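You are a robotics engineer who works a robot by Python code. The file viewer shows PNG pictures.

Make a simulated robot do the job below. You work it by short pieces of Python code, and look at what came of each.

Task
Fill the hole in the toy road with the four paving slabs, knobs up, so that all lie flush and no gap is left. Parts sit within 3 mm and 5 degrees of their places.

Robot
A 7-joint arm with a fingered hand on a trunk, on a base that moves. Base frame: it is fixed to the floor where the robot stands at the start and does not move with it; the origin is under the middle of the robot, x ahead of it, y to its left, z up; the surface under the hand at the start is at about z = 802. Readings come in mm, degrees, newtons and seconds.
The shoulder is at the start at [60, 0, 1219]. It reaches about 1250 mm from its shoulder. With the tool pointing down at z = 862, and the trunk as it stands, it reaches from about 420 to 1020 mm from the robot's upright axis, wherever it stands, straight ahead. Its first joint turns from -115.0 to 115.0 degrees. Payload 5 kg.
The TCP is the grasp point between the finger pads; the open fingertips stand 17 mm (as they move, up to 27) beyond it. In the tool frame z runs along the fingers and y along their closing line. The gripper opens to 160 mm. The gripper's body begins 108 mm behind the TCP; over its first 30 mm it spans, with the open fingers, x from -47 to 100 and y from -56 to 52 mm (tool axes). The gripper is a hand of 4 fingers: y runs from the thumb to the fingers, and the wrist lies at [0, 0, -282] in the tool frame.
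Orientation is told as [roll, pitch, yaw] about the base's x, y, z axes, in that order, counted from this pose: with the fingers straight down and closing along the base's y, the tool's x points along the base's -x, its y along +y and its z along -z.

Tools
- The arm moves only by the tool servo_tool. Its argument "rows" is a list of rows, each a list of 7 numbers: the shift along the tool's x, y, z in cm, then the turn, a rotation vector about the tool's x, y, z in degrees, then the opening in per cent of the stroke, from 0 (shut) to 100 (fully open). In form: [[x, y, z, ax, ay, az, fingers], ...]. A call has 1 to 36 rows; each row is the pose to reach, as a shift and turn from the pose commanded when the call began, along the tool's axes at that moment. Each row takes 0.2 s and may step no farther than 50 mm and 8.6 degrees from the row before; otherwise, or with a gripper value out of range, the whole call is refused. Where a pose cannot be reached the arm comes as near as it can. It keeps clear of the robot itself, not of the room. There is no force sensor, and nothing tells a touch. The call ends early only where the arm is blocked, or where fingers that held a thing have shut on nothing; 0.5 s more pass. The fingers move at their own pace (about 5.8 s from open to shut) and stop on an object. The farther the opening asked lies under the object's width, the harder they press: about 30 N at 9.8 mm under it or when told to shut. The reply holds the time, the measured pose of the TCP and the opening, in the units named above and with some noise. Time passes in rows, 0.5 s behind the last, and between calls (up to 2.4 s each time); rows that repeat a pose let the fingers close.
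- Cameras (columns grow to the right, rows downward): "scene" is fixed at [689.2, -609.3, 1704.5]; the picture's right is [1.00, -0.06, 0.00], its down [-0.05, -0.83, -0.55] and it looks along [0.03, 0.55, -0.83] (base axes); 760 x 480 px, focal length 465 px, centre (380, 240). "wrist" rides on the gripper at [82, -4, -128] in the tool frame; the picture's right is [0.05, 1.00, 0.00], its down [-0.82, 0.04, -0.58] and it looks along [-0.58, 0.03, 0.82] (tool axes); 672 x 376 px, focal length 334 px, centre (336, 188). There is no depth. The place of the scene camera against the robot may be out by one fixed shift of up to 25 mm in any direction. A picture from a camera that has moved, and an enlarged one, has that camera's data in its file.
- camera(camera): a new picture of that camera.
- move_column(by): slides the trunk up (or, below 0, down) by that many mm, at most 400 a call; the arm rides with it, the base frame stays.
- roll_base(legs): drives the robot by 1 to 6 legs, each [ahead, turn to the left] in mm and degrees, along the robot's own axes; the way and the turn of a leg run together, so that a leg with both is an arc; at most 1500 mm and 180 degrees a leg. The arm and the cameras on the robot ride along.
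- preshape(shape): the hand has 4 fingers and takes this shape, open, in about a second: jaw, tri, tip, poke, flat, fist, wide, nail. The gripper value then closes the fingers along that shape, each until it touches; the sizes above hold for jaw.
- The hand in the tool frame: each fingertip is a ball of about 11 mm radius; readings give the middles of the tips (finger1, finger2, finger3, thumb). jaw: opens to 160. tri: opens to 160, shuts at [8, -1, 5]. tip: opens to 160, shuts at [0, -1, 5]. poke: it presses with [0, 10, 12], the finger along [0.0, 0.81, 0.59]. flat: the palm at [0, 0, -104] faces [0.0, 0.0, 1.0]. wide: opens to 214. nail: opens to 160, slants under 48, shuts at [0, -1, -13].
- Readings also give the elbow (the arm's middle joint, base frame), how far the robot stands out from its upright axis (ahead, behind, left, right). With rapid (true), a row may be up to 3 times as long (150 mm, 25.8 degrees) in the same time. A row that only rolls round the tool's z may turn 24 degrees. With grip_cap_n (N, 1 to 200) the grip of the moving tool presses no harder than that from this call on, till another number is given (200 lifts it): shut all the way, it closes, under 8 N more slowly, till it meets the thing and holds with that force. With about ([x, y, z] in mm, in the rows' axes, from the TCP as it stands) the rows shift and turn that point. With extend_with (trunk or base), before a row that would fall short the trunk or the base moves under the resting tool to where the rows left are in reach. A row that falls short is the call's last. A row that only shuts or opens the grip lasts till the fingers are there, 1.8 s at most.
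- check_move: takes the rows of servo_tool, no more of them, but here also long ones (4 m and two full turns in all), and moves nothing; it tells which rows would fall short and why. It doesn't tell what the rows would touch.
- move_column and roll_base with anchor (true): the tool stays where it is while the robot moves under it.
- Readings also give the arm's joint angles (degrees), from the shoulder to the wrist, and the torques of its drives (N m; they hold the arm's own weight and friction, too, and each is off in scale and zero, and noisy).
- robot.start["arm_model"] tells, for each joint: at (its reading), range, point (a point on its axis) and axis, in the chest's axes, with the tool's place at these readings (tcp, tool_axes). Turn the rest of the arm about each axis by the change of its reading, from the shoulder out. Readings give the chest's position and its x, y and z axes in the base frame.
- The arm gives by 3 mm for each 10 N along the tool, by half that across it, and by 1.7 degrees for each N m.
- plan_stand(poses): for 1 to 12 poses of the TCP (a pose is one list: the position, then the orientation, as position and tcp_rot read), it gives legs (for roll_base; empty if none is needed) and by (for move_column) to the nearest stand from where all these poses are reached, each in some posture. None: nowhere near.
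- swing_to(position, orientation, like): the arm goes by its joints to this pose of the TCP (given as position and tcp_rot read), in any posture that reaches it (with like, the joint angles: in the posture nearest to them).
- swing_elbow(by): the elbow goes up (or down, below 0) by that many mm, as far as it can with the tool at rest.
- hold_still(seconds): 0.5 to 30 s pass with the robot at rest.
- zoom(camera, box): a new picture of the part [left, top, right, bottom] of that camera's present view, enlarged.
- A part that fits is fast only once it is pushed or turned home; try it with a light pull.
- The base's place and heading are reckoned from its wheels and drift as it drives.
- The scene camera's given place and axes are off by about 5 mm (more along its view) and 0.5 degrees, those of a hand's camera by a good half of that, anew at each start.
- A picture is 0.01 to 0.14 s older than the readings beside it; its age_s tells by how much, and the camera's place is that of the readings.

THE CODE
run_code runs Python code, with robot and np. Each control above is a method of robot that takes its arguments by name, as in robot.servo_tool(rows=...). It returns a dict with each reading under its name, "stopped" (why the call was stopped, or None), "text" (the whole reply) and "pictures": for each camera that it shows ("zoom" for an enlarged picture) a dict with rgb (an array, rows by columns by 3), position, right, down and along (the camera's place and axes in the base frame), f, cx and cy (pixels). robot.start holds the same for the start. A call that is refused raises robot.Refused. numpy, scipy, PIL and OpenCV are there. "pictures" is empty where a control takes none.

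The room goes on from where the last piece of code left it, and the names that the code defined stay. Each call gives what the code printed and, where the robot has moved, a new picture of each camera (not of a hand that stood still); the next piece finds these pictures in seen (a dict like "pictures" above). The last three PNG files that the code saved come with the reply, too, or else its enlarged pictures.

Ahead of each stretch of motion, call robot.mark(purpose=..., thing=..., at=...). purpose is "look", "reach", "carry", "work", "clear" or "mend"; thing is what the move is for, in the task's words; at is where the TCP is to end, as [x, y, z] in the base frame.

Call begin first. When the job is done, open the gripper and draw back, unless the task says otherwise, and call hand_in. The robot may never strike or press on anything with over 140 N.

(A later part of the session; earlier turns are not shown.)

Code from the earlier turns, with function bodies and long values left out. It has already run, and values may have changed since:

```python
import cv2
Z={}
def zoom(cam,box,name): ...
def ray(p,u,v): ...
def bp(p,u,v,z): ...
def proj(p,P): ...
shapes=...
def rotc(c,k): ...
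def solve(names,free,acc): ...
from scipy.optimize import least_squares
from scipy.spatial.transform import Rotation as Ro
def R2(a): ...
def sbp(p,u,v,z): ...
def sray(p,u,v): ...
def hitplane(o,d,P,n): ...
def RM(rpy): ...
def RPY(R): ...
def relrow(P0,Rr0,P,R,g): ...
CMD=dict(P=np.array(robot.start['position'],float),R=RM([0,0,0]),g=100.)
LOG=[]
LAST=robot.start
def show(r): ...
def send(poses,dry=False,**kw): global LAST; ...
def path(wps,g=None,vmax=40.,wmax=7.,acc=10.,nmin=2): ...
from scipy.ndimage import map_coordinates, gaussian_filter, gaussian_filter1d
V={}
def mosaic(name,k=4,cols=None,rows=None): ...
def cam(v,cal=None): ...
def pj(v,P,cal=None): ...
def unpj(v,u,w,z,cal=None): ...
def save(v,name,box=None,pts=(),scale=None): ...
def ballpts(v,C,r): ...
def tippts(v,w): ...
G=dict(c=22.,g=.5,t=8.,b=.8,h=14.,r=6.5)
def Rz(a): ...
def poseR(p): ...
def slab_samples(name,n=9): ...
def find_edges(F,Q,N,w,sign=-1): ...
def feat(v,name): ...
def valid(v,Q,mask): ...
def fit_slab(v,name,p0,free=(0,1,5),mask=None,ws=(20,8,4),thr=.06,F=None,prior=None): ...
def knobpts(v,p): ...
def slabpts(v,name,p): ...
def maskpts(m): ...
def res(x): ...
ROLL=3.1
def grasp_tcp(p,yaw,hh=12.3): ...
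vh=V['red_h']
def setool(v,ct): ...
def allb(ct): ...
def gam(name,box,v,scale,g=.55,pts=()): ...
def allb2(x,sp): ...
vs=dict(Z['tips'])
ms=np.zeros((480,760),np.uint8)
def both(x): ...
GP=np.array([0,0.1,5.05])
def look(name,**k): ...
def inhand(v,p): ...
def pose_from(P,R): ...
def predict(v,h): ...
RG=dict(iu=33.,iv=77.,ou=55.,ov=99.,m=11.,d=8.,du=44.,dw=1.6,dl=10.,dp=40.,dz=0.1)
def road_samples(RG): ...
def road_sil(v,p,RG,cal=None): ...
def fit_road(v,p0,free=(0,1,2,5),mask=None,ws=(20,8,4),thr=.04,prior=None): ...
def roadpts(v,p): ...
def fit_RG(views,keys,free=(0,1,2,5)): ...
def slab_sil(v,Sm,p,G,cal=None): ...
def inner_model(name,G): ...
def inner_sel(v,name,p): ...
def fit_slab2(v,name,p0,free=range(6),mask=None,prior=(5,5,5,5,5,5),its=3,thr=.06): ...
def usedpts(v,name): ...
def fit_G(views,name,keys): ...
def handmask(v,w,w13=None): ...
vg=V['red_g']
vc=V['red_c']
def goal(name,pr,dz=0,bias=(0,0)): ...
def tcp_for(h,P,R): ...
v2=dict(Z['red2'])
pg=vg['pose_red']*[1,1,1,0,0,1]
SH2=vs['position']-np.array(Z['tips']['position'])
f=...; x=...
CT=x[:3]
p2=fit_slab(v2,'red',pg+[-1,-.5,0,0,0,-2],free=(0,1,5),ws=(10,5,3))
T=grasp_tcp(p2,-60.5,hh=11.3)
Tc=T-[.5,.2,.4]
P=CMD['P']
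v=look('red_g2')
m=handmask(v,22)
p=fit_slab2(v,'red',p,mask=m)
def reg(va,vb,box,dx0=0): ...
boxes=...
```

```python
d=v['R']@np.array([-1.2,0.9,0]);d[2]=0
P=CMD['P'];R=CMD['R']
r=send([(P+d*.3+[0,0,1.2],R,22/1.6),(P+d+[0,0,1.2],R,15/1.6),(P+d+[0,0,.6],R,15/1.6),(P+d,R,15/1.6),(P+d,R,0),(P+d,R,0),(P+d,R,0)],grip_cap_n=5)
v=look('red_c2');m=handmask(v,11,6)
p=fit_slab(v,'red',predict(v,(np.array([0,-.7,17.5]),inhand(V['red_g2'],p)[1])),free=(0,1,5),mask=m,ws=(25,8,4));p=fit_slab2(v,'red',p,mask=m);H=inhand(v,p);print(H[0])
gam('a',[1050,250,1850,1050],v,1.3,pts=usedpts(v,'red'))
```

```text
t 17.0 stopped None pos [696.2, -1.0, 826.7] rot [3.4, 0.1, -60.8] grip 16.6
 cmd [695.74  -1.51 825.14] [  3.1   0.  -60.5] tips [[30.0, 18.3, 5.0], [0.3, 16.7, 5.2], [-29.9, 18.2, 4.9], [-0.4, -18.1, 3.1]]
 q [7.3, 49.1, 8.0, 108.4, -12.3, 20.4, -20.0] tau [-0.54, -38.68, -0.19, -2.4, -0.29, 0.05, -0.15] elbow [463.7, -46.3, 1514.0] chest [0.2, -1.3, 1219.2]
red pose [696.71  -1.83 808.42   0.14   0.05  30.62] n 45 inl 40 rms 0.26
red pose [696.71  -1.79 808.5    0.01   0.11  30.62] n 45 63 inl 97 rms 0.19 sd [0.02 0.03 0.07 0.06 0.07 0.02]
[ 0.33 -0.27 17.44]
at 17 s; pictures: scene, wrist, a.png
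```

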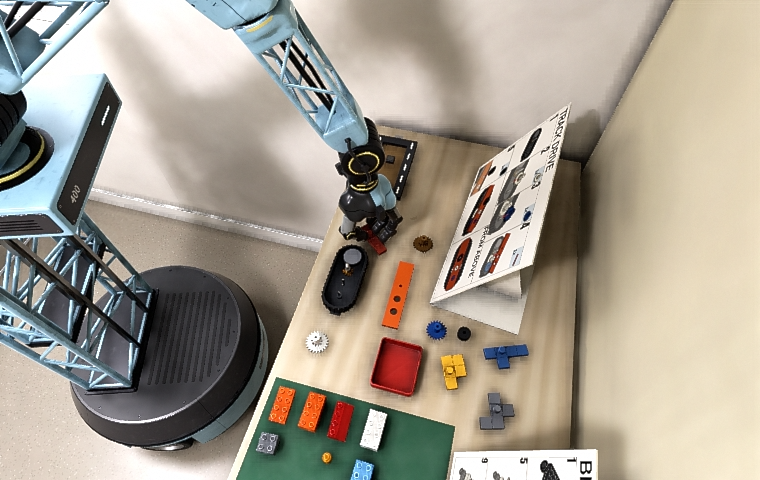

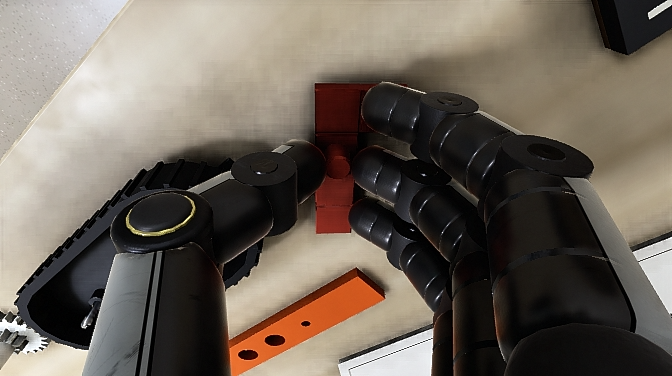

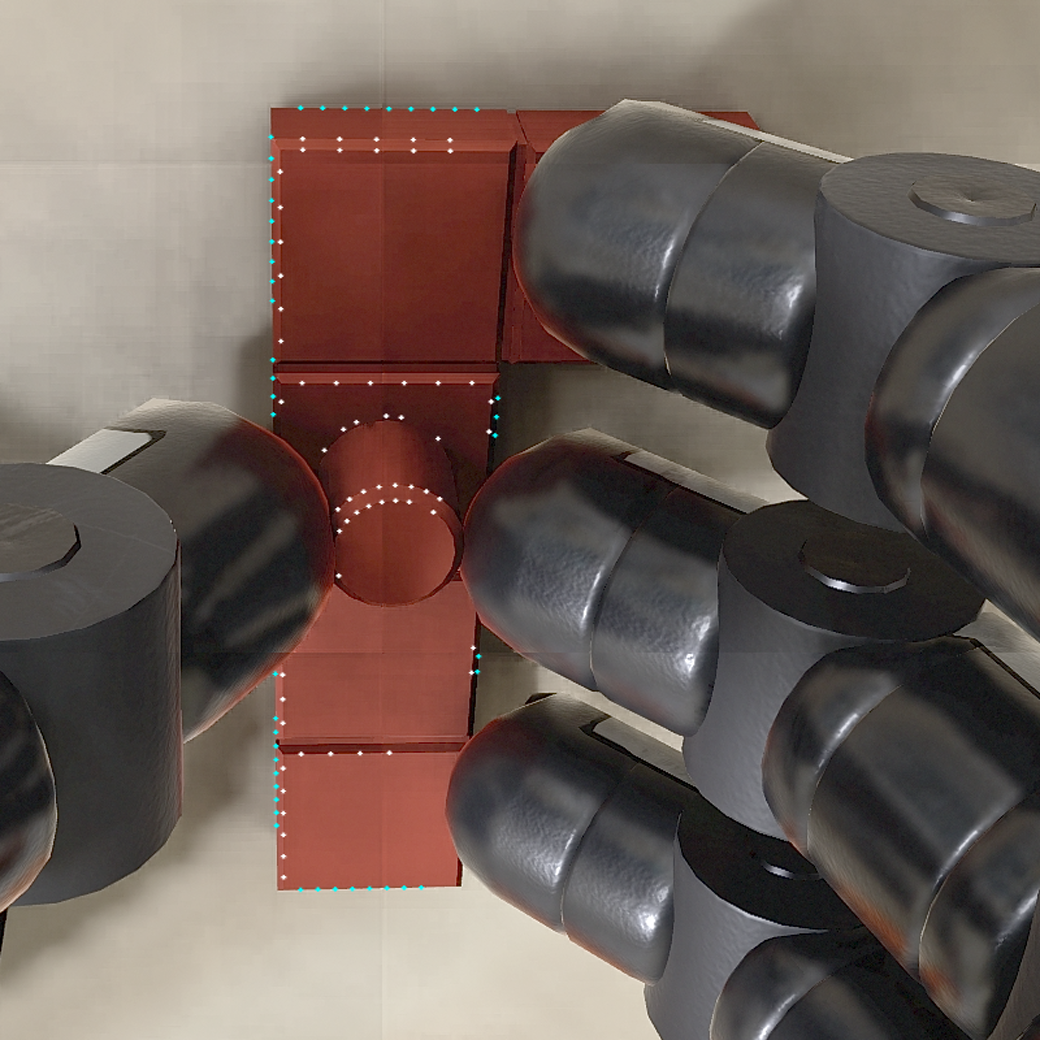

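```python
def hold(s):
    global LAST
    r=robot.hold_still(seconds=s);LAST=r;LOG.append((dict(CMD),r));show(r);return r
r=hold(1.0)
v=look('red_c3');m=handmask(v,11,6)
p=fit_slab(v,'red',predict(v,H),free=(0,1,5),mask=m,ws=(25,8,4));p=fit_slab2(v,'red',p,mask=m);H=inhand(v,p);print(H[0])
for n_,dx in (('red_c',-48),('red_c2',-40),('red_c3',-45)):
    print(n_,{k:reg(vh,V[n_],b,-dx if k=='thdip' else dx) for k,b in boxes.items()})
gam('a',[1050,250,1850,1050],v,1.3,pts=usedpts(v,'red'))
zoom('scene',[350,215,400,250],'tips3');
```

```text
t 18.0 stopped None pos [696.0, -1.1, 826.3] rot [3.3, 0.1, -60.8] grip 17.0
 cmd [695.74  -1.51 825.14] [  3.1   0.  -60.5] tips [[29.8, 18.2, 5.2], [-0.4, 17.1, 6.3], [-29.9, 18.2, 4.9], [-0.5, -16.6, 3.0]]
 q [7.2, 49.1, 8.0, 108.4, -12.3, 20.4, -20.0] tau [-0.44, -39.21, 0.17, -3.21, -0.28, -0.07, -0.17] elbow [463.7, -46.3, 1514.0] chest [0.2, -1.3, 1219.2]
red pose [697.02  -1.88 808.12  -0.04   0.16  30.92] n 44 inl 40 rms 0.48
red pose [696.95  -1.76 808.52  -0.03   0.15  30.93] n 44 67 inl 100 rms 0.26 sd [0.02 0.03 0.07 0.06 0.06 0.02]
[ 0.18  0.25 17.07]
red_c {'f1dip': array([-51.52,  -4.19,   0.84]), 'f2dip': array([-53.09,  -4.95,   0.79]), 'f3dip': array([-46.89,  -4.11,   0.91]), 'f1seam': array([-48.88,  -1.37,   0.87]), 'f2seam': array([-50.09,  -2.93,   0.83]), 'f3seam': array([-45.  ,  -2.25,   0.86]), 'thdip': array([61.83, -0.68,  0.85])}
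red_c2 {'f1dip': array([-31.02,  -1.98,   0.85]), 'f2dip': array([-45.01,  -2.98,   0.79]), 'f3dip': array([-31.29,  -0.88,   0.73]), 'f1seam': array([-29.96,   0.85,   0.87]), 'f2seam': array([-43.08,   0.17,   0.84]), 'f3seam': array([-31.11,   1.88,   0.86]), 'thdip': array([56.84,  3.45,  0.46])}
red_c3 {'f1dip': array([-36.96,  -1.99,   0.83]), 'f2dip': array([-45.22,  -3.04,   0.78]), 'f3dip': array([-32.16,  -0.92,   0.75]), 'f1seam': array([-35.86,   1.75,   0.86]), 'f2seam': array([-43.72,   0.35,   0.83]), 'f3seam': array([-31.99,   1.95,   0.86]), 'thdip': array([54.77,  5.72,  0.54])}
tips3 (480, 760, 3) {'position': array([ 689.2, -609.3, 1704.5]), 'right': array([ 1.  , -0.06,  0.  ]), 'down': array([-0.05, -0.83, -0.55]), 'along': array([ 0.03,  0.55, -0.83]), 'f': 6373.2, 'cx': 448.6, 'cy': 342.9, 'age_s': 0.111}
at 18 s; pictures: scene, wrist, a.png, tips3.png
```

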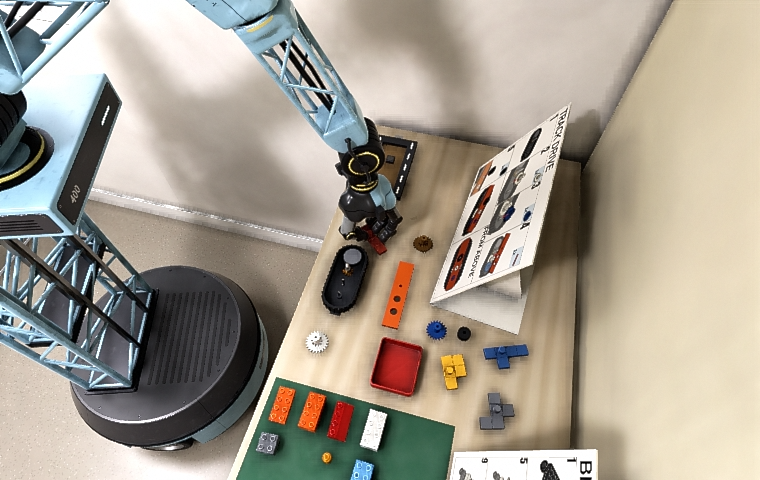

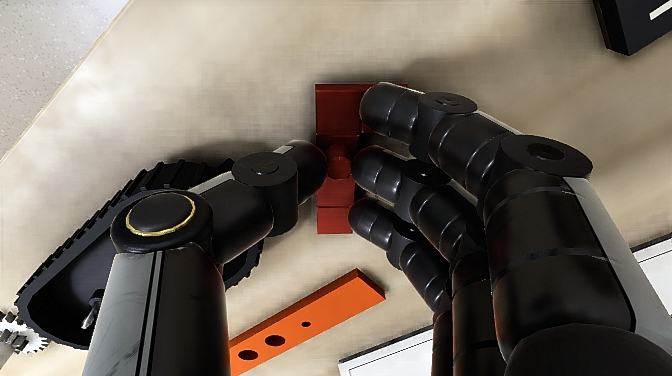

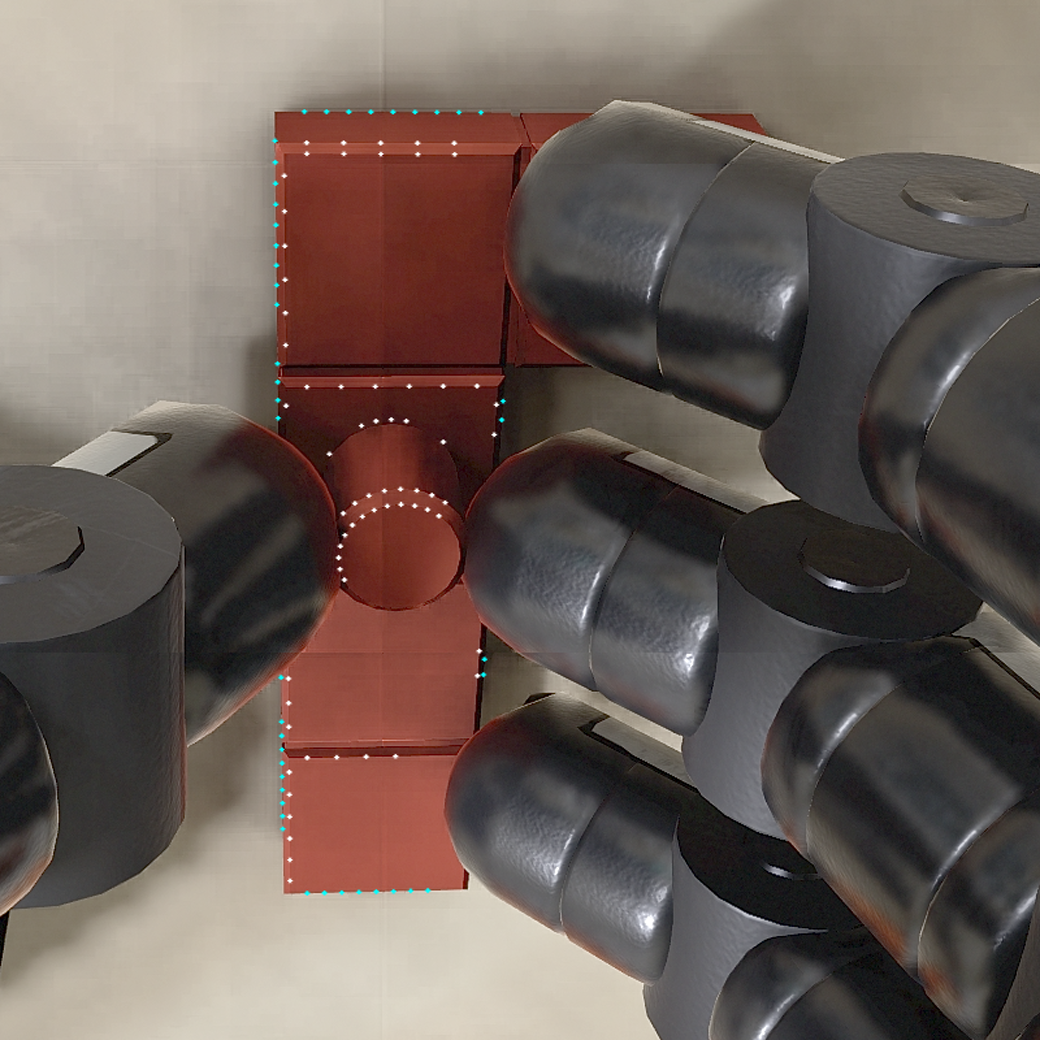

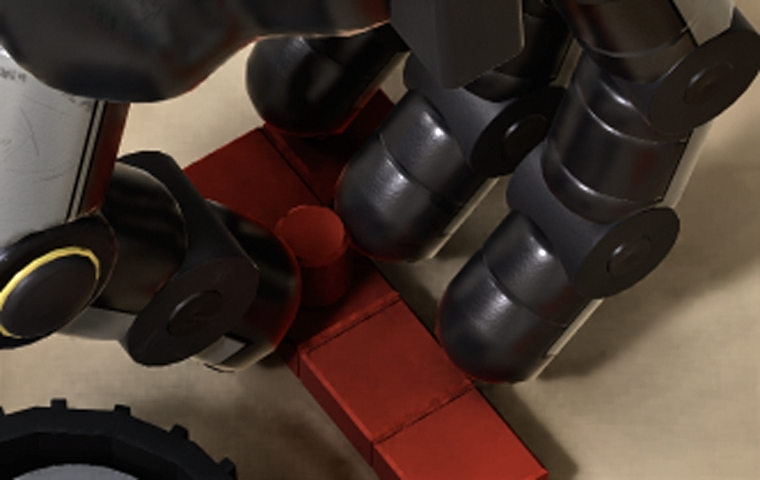

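```python
P=CMD['P'];R=CMD['R']
r=send([(P+[0,0,z],R,0) for z in (.5,1,1.4,1.7,2.0,2.3,2.7,3.3,4.2,5.5)])
v=look('red_l');m=handmask(v,11,6)
p=fit_slab(v,'red',predict(v,H),free=(0,1,5),mask=m,ws=(25,8,4));p=fit_slab(v,'red',p,free=(0,1,2,5),mask=m,ws=(8,4));p=fit_slab2(v,'red',p,mask=m);H=inhand(v,p);print(H[0])
for n_,dx in (('red_l',-52),):
    print(n_,{k:reg(vh,V[n_],b,-dx if k=='thdip' else dx) for k,b in boxes.items()})
gam('a',[1050,250,1850,1050],v,1.3,pts=usedpts(v,'red'))
zoom('scene',[350,215,400,250],'tips3');
```

```text
t 20.3 stopped None pos [696.8, -2.3, 829.1] rot [3.1, -0.1, -60.5] grip 14.5
 cmd [695.74  -1.51 830.64] [  3.1   0.  -60.5] tips [[30.2, 16.9, 5.0], [-0.4, 17.1, 6.3], [-30.0, 16.2, 5.3], [0.3, -15.2, 3.0]]
 q [7.0, 48.7, 7.9, 108.4, -12.3, 20.8, -19.9] tau [0.23, -41.95, 0.52, -3.91, -0.21, -0.13, -0.15] elbow [463.1, -43.9, 1515.7] chest [0.3, -1.2, 1219.2]
red pose [697.    -0.79 811.85  -0.27   0.19  30.57] n 42 inl 33 rms 0.18
red pose [697.15  -1.04 811.    -0.27   0.19  30.58] n 43 inl 40 rms 0.13
red pose [697.02  -1.   811.31   0.15  -0.2   30.58] n 43 60 inl 92 rms 0.24 sd [0.03 0.04 0.08 0.06 0.07 0.02]
[ 0.35  1.11 17.66]
red_l {'f1dip': array([-49.69,  -3.03,   0.8 ]), 'f2dip': array([-44.3 ,  -3.08,   0.81]), 'f3dip': array([-46.69,  -3.19,   0.79]), 'f1seam': array([-47.31,  -0.17,   0.85]), 'f2seam': array([-43.09,  -0.13,   0.84]), 'f3seam': array([-44.92,   1.77,   0.84]), 'thdip': array([71.16,  2.88,  0.45])}
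tips3 (480, 760, 3) {'position': array([ 689.2, -609.3, 1704.5]), 'right': array([ 1.  , -0.06,  0.  ]), 'down': array([-0.05, -0.83, -0.55]), 'along': array([ 0.03,  0.55, -0.83]), 'f': 6373.2, 'cx': 448.6, 'cy': 342.9, 'age_s': 0.139}
at 20 s; pictures: scene, wrist, a.png, tips3.png
```

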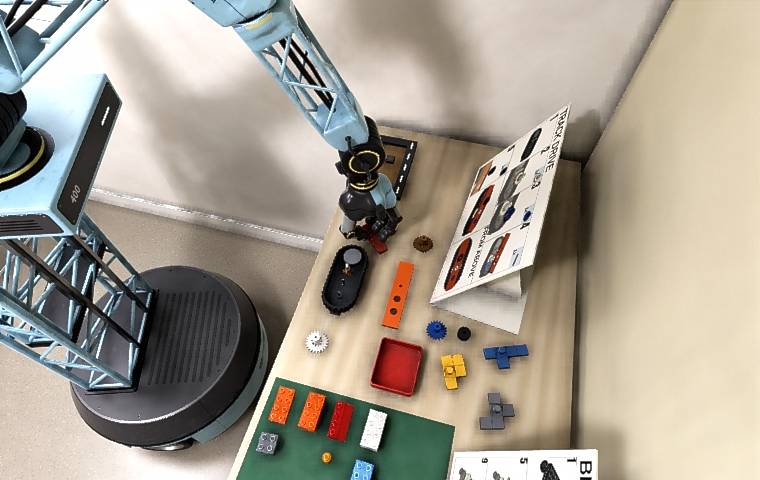

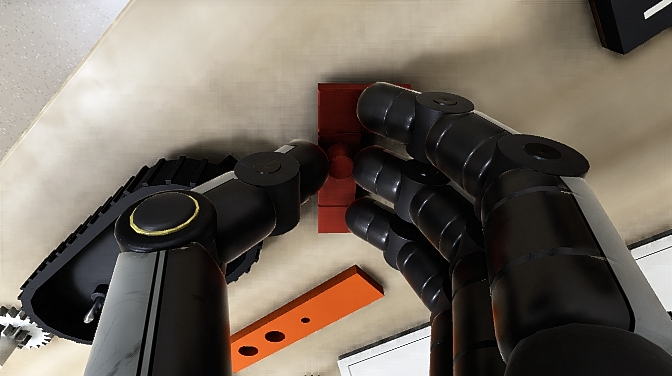

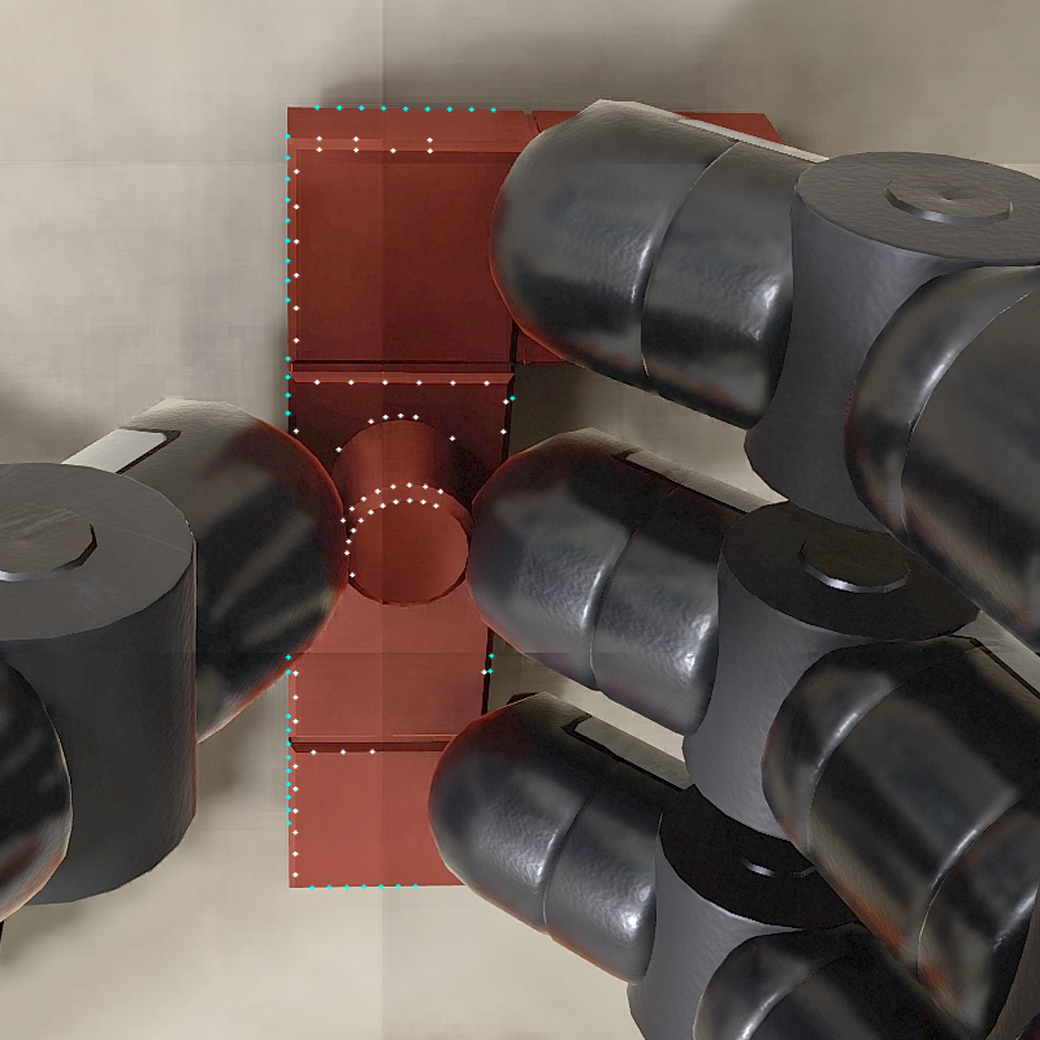

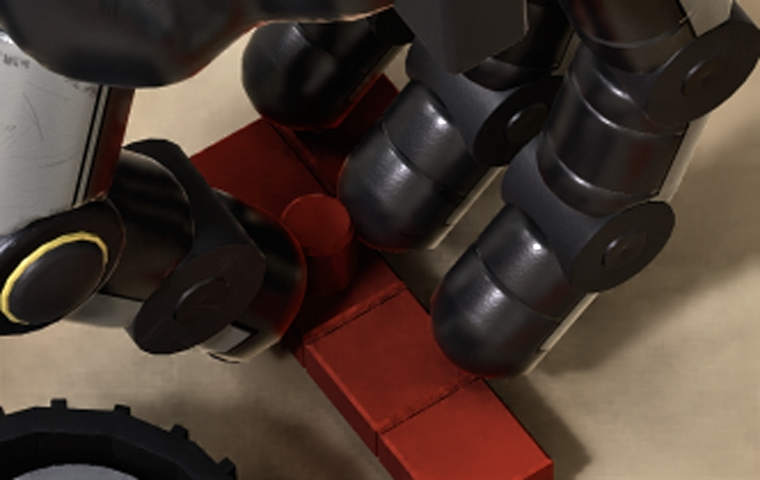

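```python
def held(v,name,H,w=10.5,w13=8,ws=(16,8,4)):
    m=handmask(v,w,w13)
    p=fit_slab(v,name,predict(v,H),free=(0,1,5),mask=m,ws=ws);p=fit_slab(v,name,p,free=(0,1,2,5),mask=m,ws=(6,4),prior=(3,3,.5,1,1,3));p=fit_slab2(v,name,p,mask=m,its=4)
    H=inhand(v,p);print('in hand',H[0],Ro.from_matrix(RM([ROLL,0,0])@H[1]).as_euler('zxy',degrees=True));return p,H
robot.mark(purpose='carry',thing='red paving slab',at=[748,266,831])
P=CMD['P']
r=send([(P+[0,0,z],R,0) for z in (2,6,11,15,17)])
v=look('red_l2');p,H=held(v,'red',H)
gam('a',[1050,250,1850,1050],v,1.3,pts=usedpts(v,'red'))
```

```text
t 21.6 stopped None pos [695.7, -0.6, 846.7] rot [3.1, -0.1, -60.5] grip 13.5
 cmd [695.74  -1.51 847.64] [  3.1   0.  -60.5] tips [[29.8, 16.5, 5.0], [-0.4, 17.1, 6.3], [-30.0, 16.2, 5.3], [0.3, -15.2, 3.0]]
 q [7.4, 47.0, 8.3, 108.9, -12.1, 22.1, -20.1] tau [0.47, -41.45, 0.85, -4.55, -0.15, -0.07, -0.23] elbow [452.2, -45.6, 1529.2] chest [0.4, -1.3, 1219.2]
red pose [697.14  -0.59 829.36   0.19  -0.19  30.42] n 44 inl 37 rms 0.64
red pose [697.22  -0.72 828.96   0.19  -0.19  30.42] n 45 inl 40 rms 0.70
red pose [697.17  -0.7  829.37   0.58   0.11  30.4 ] n 45 49 inl 71 rms 0.69 sd [0.05 0.08 0.18 0.14 0.16 0.03]
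in hand [ 0.41 -0.35 17.57] [91.08  0.14  0.62]
at 22 s; pictures: scene, wrist, a.png
```

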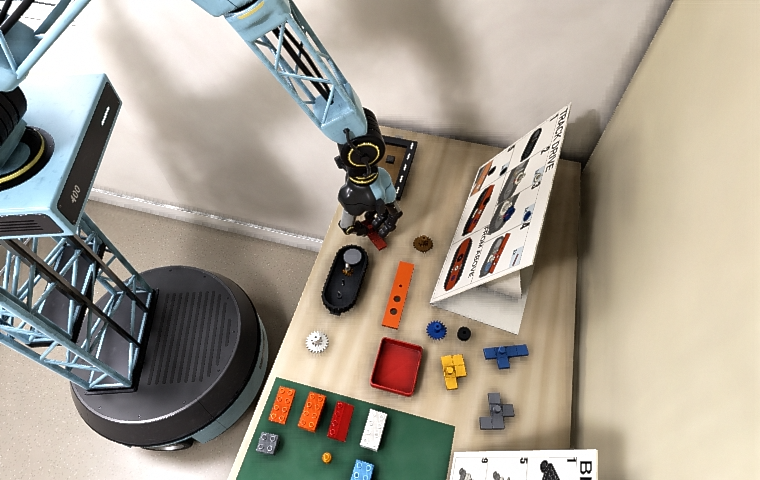

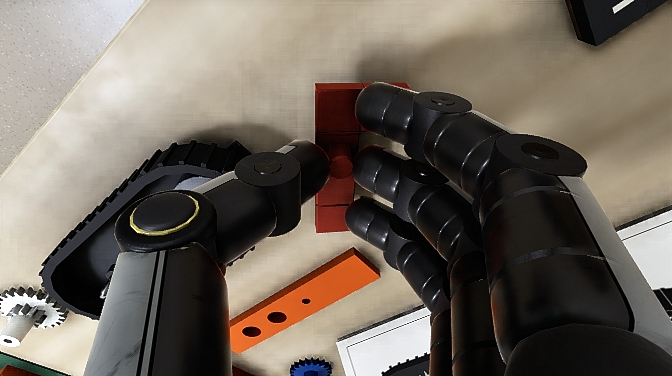

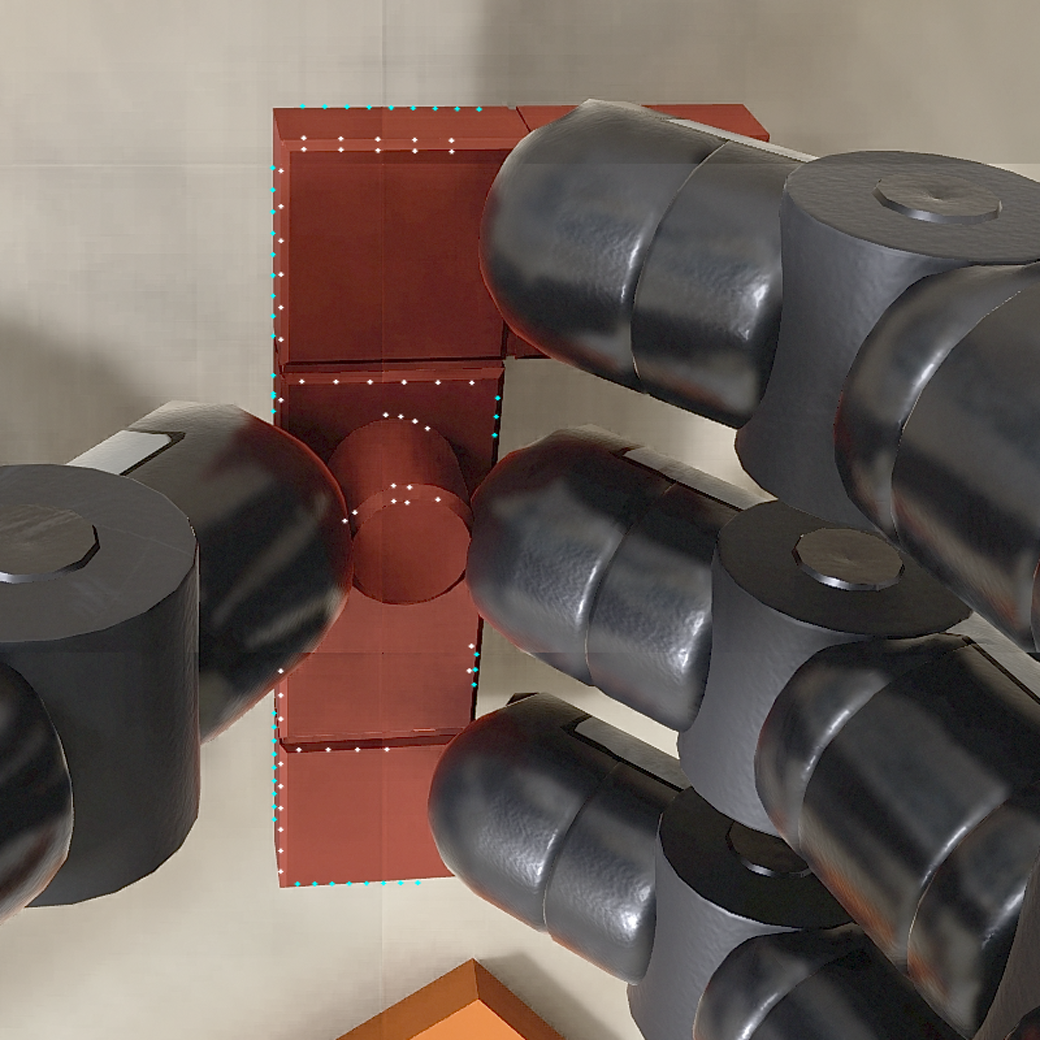

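```python
def prep(v,name):
    if 'I' not in v: v['I']=(v['rgb'].astype(np.float32)/255)**.6
    if 'F'+name not in v: v['F'+name]=feat(v,name)
    return v['F'+name],v['I']
def find_edges(F,Q,N,w,sign=-1):
    s=np.arange(-w,w+.01,.5);T=np.c_[-N[:,1],N[:,0]]
    P=(Q[:,None,None,:]+s[None,:,None,None]*N[:,None,None,:]+np.arange(-4,5,2)[None,None,:,None]*T[:,None,None,:]).astype(np.float32)
    pr=cv2.remap(F,P[...,0].reshape(len(Q),-1),P[...,1].reshape(len(Q),-1),cv2.INTER_LINEAR,borderMode=cv2.BORDER_REPLICATE).reshape(len(Q),len(s),5,-1).mean(2)
    gr=gaussian_filter1d(pr,2,axis=1,order=1,mode='nearest');gr=sign*gr[...,0] if F.ndim==2 else np.linalg.norm(gr,axis=2)
    k=gr[:,1:-1].argmax(1)+1;i=np.arange(len(Q));a,b,c=gr[i,k-1],gr[i,k],gr[i,k+1]
    d=s[k]+.5*np.clip(.5*(a-c)/(a-2*b+c-1e-9),-1,1)
    return Q+d[:,None]*N,b*5
def fit_slab2(v,name,p0,free=range(6),mask=None,prior=(5,5,5,5,5,5),sched=((4,3),)*3,thr=.06,quiet=False):
    p=np.array(p0,float);Sm=slab_samples(name);F,I=prep(v,name);free=list(free)
    for w,wi in sched:
        Q,N=slab_sil(v,Sm,p,G);E,st=find_edges(F,Q,N,w);ok=valid(v,Q,mask)&(st>thr)
        X,Qi,Ni,oki=inner_sel(v,name,p);Ei,sti=find_edges(I,Qi,Ni,max(wi,1));oki&=valid(v,Qi,mask)&(sti>.025)&(np.abs(((Ei-Qi)*Ni).sum(1))<wi-.4)
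        fr=free if wi else [0,1,5]
        def res(x):
            q=p.copy();q[fr]=x
            return np.r_[((slab_sil(v,Sm[ok],q,G)[0]-E[ok])*N[ok]).sum(1),((pj(v,X[oki]@poseR(q).T+q[:3])-Ei[oki])*Ni[oki]).sum(1),(q-np.array(p0))/np.array(prior)*.5]
        f=least_squares(res,p[fr],loss='cauchy',f_scale=max(.6,w/5),max_nfev=25);p[fr]=f.x
    rr=f.fun[:-6];inl=np.abs(rr)<1.5;score=np.exp(-rr**2/.5).sum()
    if not quiet: print(name,'pose',p,'n',ok.sum(),oki.sum(),'inl',inl.sum(),'rms %.2f'%np.sqrt(np.mean(rr[inl]**2)),'score %.0f'%score,'sd',np.sqrt(np.diag(np.linalg.inv(f.jac.T@f.jac)))*.5)
    v['o2_'+name]=(Sm[ok],E[ok],N[ok],oki,Ei,Ni);v['pose_'+name]=p;v['score']=score;return p
def held(v,name,H,w=10.5,w13=8,rolls=(-8,-6,-4,-2,0,2,4,6,8),pitches=(-2.5,0,2.5),dzs=(0,)):
    m=handmask(v,w,w13);v['mask']=m;out=[]
    for a in rolls:
        for b in pitches:
          for dz in dzs:
            D=Ro.from_rotvec([a,b,0],degrees=True).as_matrix();h=(GP+D@(H[0]-GP)+[0,0,dz],D@H[1])
            p=fit_slab2(v,name,predict(v,h),mask=m,sched=((20,0),(6,0),(4,3),(4,3),(4,3)),quiet=True);out.append((v['score'],p))
    out.sort(key=lambda a:-a[0]);print('scores',[round(a[0]) for a in out[:8]])
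    p=fit_slab2(v,name,out[0][1],mask=m)
    H=inhand(v,p);print('in hand',H[0],Ro.from_matrix(RM([ROLL,0,0])@H[1]).as_euler('zxy',degrees=True));return p,H
import time;t0=time.time()
p,H=held(v,'red',H);print(time.time()-t0)
gam('a',[1050,250,1850,1050],v,1.3,pts=usedpts(v,'red'))
```

```text
scores [90, 89, 89, 89, 89, 88, 88, 87]
red pose [697.76  -0.38 829.14  -1.64   3.93  30.41] n 45 67 inl 98 rms 0.25 score 89 sd [0.02 0.03 0.08 0.06 0.07 0.02]
in hand [ 0.4   0.31 17.83] [91.07 -4.27  0.54]
6.018782138824463
at 22 s; pictures: a.png
```

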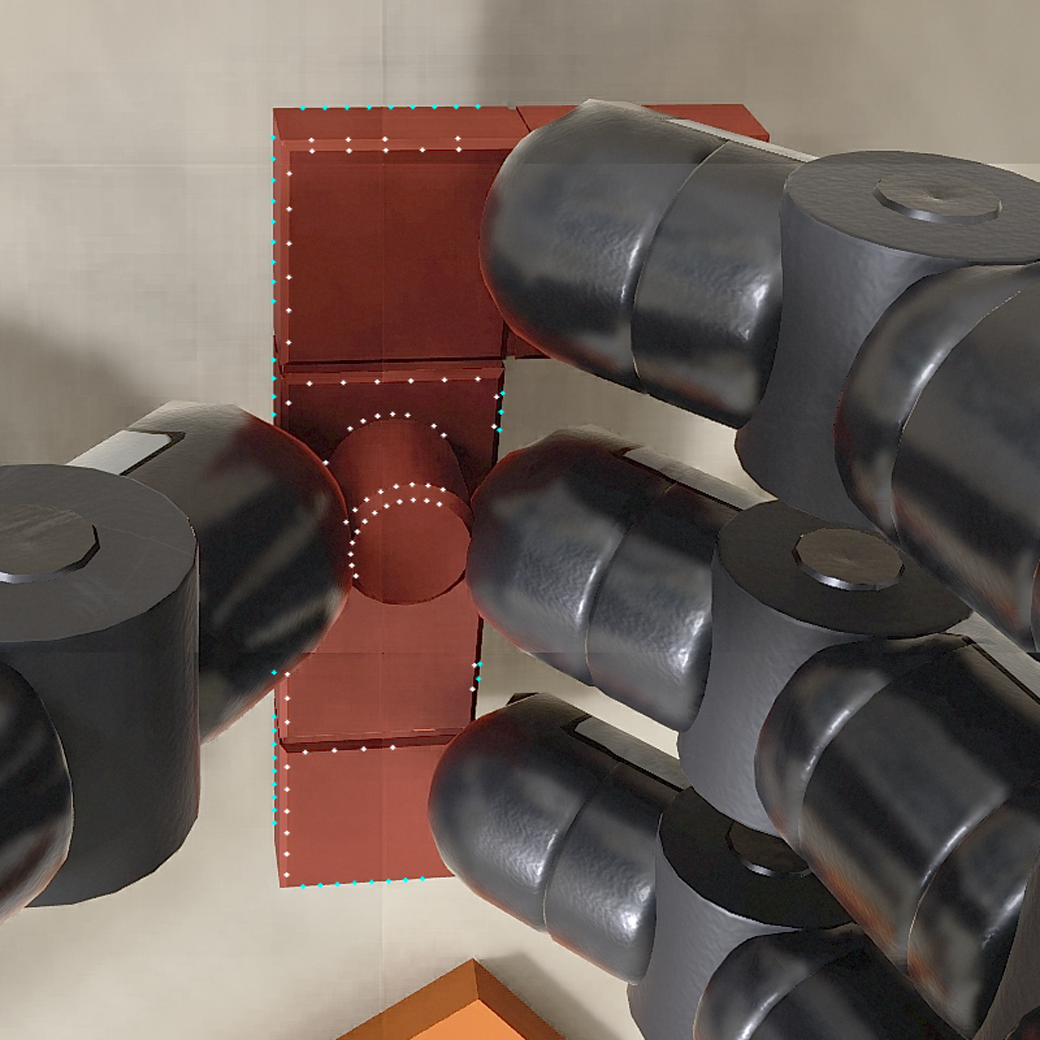

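```python
PR=np.array([754.9,217.6,813.2,0,0,-18.97])
T,Rt=tcp_for(H,*goal('red',PR,16));e=RPY(Rt);print(T,e)
P=CMD['P'];T=T-[.5,.5,0]
r=send(path([[P[0]+10,P[1]+50,864,4,0,-70],[T[0]-7,T[1]-35,863,e[0],e[1],e[2]+5],[*T,*e]],vmax=28,acc=5))
v=look('red_p2');p,H=held(v,'red',H)
def slabmask(v,name,p,grow=1.5):
    m=np.zeros(v['rgb'].shape[:2],np.uint8);R=poseR(p);a=10.6+grow
    for x,y in shapes[name]:
        X=np.array([(x*22+i*a,y*22+j*a,z) for i in (-1,1) for j in (-1,1) for z in (0,-9)]);cv2.fillConvexPoly(m,cv2.convexHull(pj(v,X@R.T+p[:3]).astype(np.int32)),1)
    cv2.fillConvexPoly(m,cv2.convexHull(knobpts(v,p).astype(np.int32)),1)
    return m
m=v['mask']|slabmask(v,'red',p)
pr=fit_road(v,PR,free=(0,1,2,5),mask=m,ws=(20,10,5));pr=fit_road(v,pr,free=range(6),mask=m,ws=(8,4))
gam('a',[900,0,2100,1300],v,.85,pts=usedpts(v,'red')+roadpts(v,pr))
```

```text
[745.88 267.03 846.85] [   7.37   -0.54 -110.08]
t 25.3 stopped None pos [746.5, 267.6, 845.9] rot [7.4, -0.6, -109.8] grip 13.2
 cmd [745.38 266.53 846.85] [   7.37   -0.54 -110.08] tips [[29.8, 16.5, 5.0], [-0.4, 17.1, 6.3], [-30.0, 16.2, 5.3], [0.3, -15.2, 3.0]]
 q [-31.4, 53.2, -11.3, 94.2, 7.1, 28.5, 38.6] tau [0.52, -45.95, -5.24, -6.72, -0.33, -0.39, -0.14] elbow [425.1, 215.6, 1485.6] chest [0.5, -1.0, 1219.2]
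scores [78, 78, 78, 78, 78, 77, 77, 77]
red pose [747.39 265.4  828.24  -0.49  -1.55 -18.67] n 43 67 inl 97 rms 0.38 score 77 sd [0.01 0.05 0.08 0.05 0.09 0.02]
in hand [ 0.58  0.32 17.84] [91.07 -2.73  0.67]
road pose [756.09 219.5  814.75   0.     0.   -18.86] n 103 inl 76 rms 0.72
road pose [757.59 223.82 816.1   -1.05   0.4  -18.86] n 99 inl 91 rms 0.46
at 25 s; pictures: scene, wrist, a.png
```

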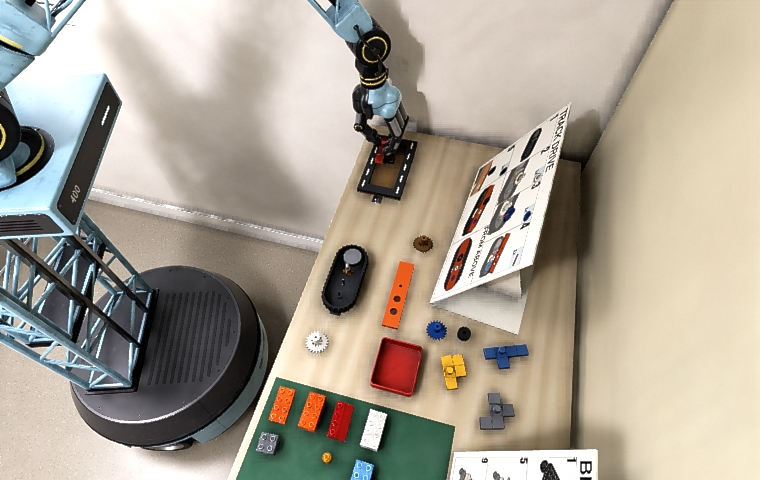

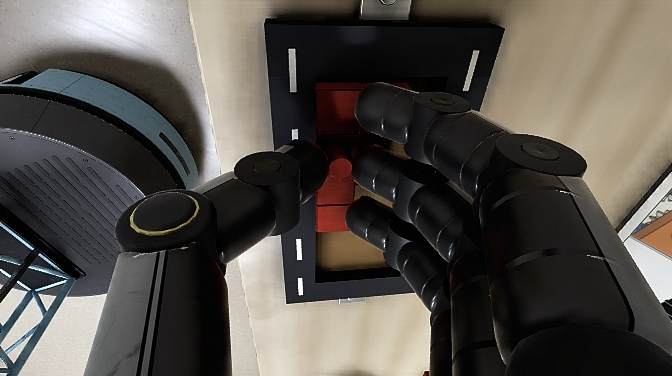

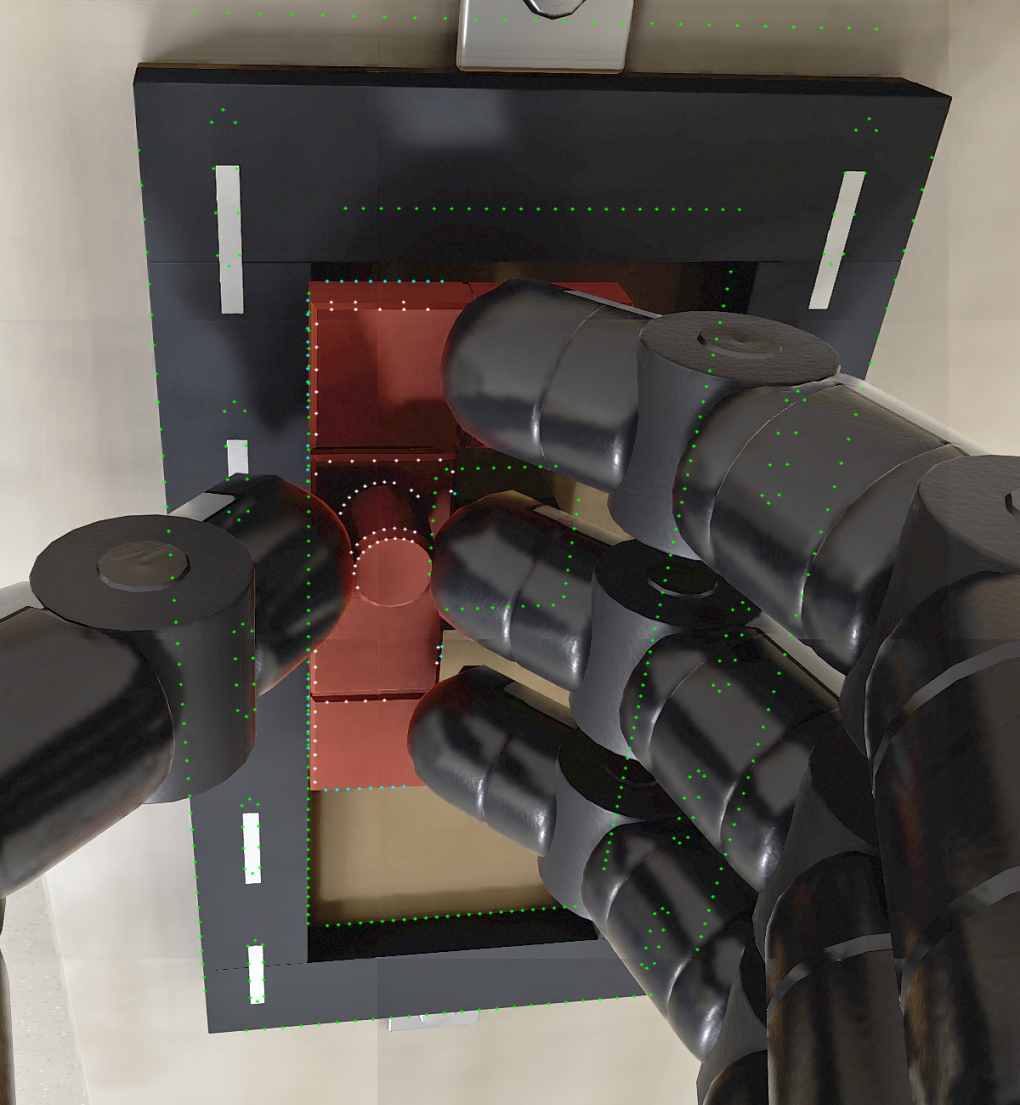

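```python
def road_samples(RG):
    X=[];Nn=[];K=[];
    def rect(cx,cy,a,b,out,kind,na,nb,ea=.85):
        for nx,ny in [(1,0),(-1,0),(0,1),(0,-1)]:
            for s in (np.linspace(-.85,.85,nb) if nx else np.linspace(-ea,ea,na)):
                X.append((cx+(nx*a if nx else s*a),cy+(ny*b if ny else s*b),RG['dz'] if kind==3 else 0));Nn.append((out*nx,out*ny,0));K.append(kind)
    rect(0,0,RG['iu'],RG['iv'],-1,0,24,50);rect(0,22,RG['m'],RG['m'],1,1,8,8);rect(0,0,RG['ou'],RG['ov'],1,2,24,40)
    for su in (-1,1):
        for k in range(-2,3): rect(su*RG['du'],k*RG['dp'],RG['dw'],RG['dl'],-1,3,4,5,.3)
    return np.array(X,float),np.array(Nn,float),np.array(K)
def fit_road(v,p0,free=(0,1,2,5),mask=None,ws=(20,8,4),thr=.04,prior=None,kinds=(0,1,2,3),quiet=False):
    p=np.array(p0,float);F=(v['rgb'][...,0].astype(np.float32)/255)**.8;free=list(free)
    for w in ws:
        Q,N,K,k=road_sil(v,p,RG);E,st=find_edges(F,Q,N,w,sign=1);ok=valid(v,Q,mask)&(st>np.where(K==3,.15,thr))&~((K==2)&(k==1))&np.isin(K,kinds)
        def res(x):
            q=p.copy();q[free]=x;r=((road_sil(v,q,RG)[0]-E)*N).sum(1)[ok]
            return r if prior is None else np.r_[r,(q-np.array(p0))/np.array(prior)*.5]
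        f=least_squares(res,p[free],loss='cauchy' if w<9 else 'soft_l1',f_scale=max(.7,w/5));p[free]=f.x
    rr=((road_sil(v,p,RG)[0]-E)*N).sum(1);inl=ok&(np.abs(rr)<2)
    if not quiet: print('road pose',p,'n',ok.sum(),'inl',inl.sum(),'rms %.2f'%np.sqrt(np.mean(rr[inl]**2)))
    v['obs_road']=(ok,E,N);v['pose_road']=p;return p
v1=V['red_p1'];m1=handmask(v1,-3,-12)
RG.update(iu=33,iv=77,ou=55,ov=99,m=11,du=44,dw=1.5,dl=9.9,dp=39.6,d=10.5)
for it in range(2):
    for vv,mm in ((v1,m1),(v,m)):
        q=fit_road(vv,PR,mask=mm,ws=(25,10,5),kinds=(2,3));q=fit_road(vv,q,free=range(6),mask=mm,ws=(5,),kinds=(2,3));q=fit_road(vv,q,free=range(6),mask=mm,ws=(6,))
    RG.update(fit_RG([v1,v],['du','dw','dl','dp','d','dz'],free=range(6)))
for vv in (v1,v):
    ok,E,N=vv['obs_road'];Q,N_,K,k=road_sil(vv,vv['pose_road'],RG);rr=((Q-E)*N).sum(1);n3=road_samples(RG)[1]
    print({(kk,n):(int(s.sum()),round(float(np.median(rr[s])),2)) for kk in range(4) for n in [(1,0),(-1,0),(0,1),(0,-1)] for s in [ok&(K==kk)&(n3[:,0]==n[0])&(n3[:,1]==n[1])] if s.sum()})
pr=v['pose_road']
gam('a',[900,0,2100,1300],v,.85,pts=roadpts(v,pr))
gam('b',[1180,280,1700,980],v,1.7,pts=usedpts(v,'red'))
```

```text
road pose [755.08 217.79 813.01   0.     0.   -18.99] n 130 inl 102 rms 0.78
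road pose [755.16 218.02 813.53   0.29  -0.05 -18.99] n 128 inl 118 rms 0.75
road pose [755.15 218.01 813.61   0.27  -0.13 -18.98] n 159 inl 136 rms 0.84
road pose [755.42 217.02 813.2    0.     0.   -18.95] n 129 inl 99 rms 0.82
road pose [755.46 217.3  813.77   0.32  -0.05 -18.94] n 129 inl 119 rms 0.72
road pose [755.44 217.31 813.83   0.28  -0.1  -18.94] n 151 inl 142 rms 0.83
{'du': 43.76, 'dw': 1.53, 'dl': 9.94, 'dp': 39.78, 'd': 10.32, 'dz': -0.34} [754.93 217.87 814.02   0.66  -0.17 -19.02 755.21 217.16 814.24   0.66  -0.19 -18.94] med 0.18651971073754683
road pose [754.57 217.29 812.54   0.     0.   -18.96] n 118 inl 111 rms 0.56
road pose [754.78 217.65 813.4    0.42  -0.06 -19.  ] n 112 inl 111 rms 0.35
road pose [754.92 217.87 814.01   0.64  -0.18 -19.02] n 157 inl 154 rms 0.50
road pose [754.96 216.49 812.75   0.     0.   -18.92] n 120 inl 114 rms 0.74
road pose [755.15 217.03 813.9    0.53  -0.12 -18.94] n 112 inl 112 rms 0.42
road pose [755.2  217.16 814.21   0.64  -0.18 -18.94] n 151 inl 151 rms 0.50
{'du': 43.76, 'dw': 1.53, 'dl': 9.94, 'dp': 39.78, 'd': 10.32, 'dz': -0.35} [754.93 217.87 814.03   0.66  -0.17 -19.02 755.21 217.17 814.25   0.66  -0.19 -18.94] med 0.17883900005264128
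{(0, (1, 0)): (1, -3.99), (0, (0, 1)): (13, -0.05), (0, (0, -1)): (15, -0.2), (2, (1, 0)): (6, 0.76), (2, (-1, 0)): (24, -0.17), (2, (0, -1)): (18, -0.05), (3, (1, 0)): (22, -0.01), (3, (-1, 0)): (22, 0.18), (3, (0, 1)): (16, 0.03), (3, (0, -1)): (20, 0.28)}
{(0, (0, 1)): (19, 0.0), (0, (0, -1)): (2, -0.46), (2, (1, 0)): (6, 1.17), (2, (-1, 0)): (25, -0.33), (2, (0, -1)): (21, 0.03), (3, (1, 0)): (21, -0.26), (3, (-1, 0)): (21, 0.32), (3, (0, 1)): (16, 0.05), (3, (0, -1)): (20, 0.15)}
at 25 s; pictures: a.png, b.png
```

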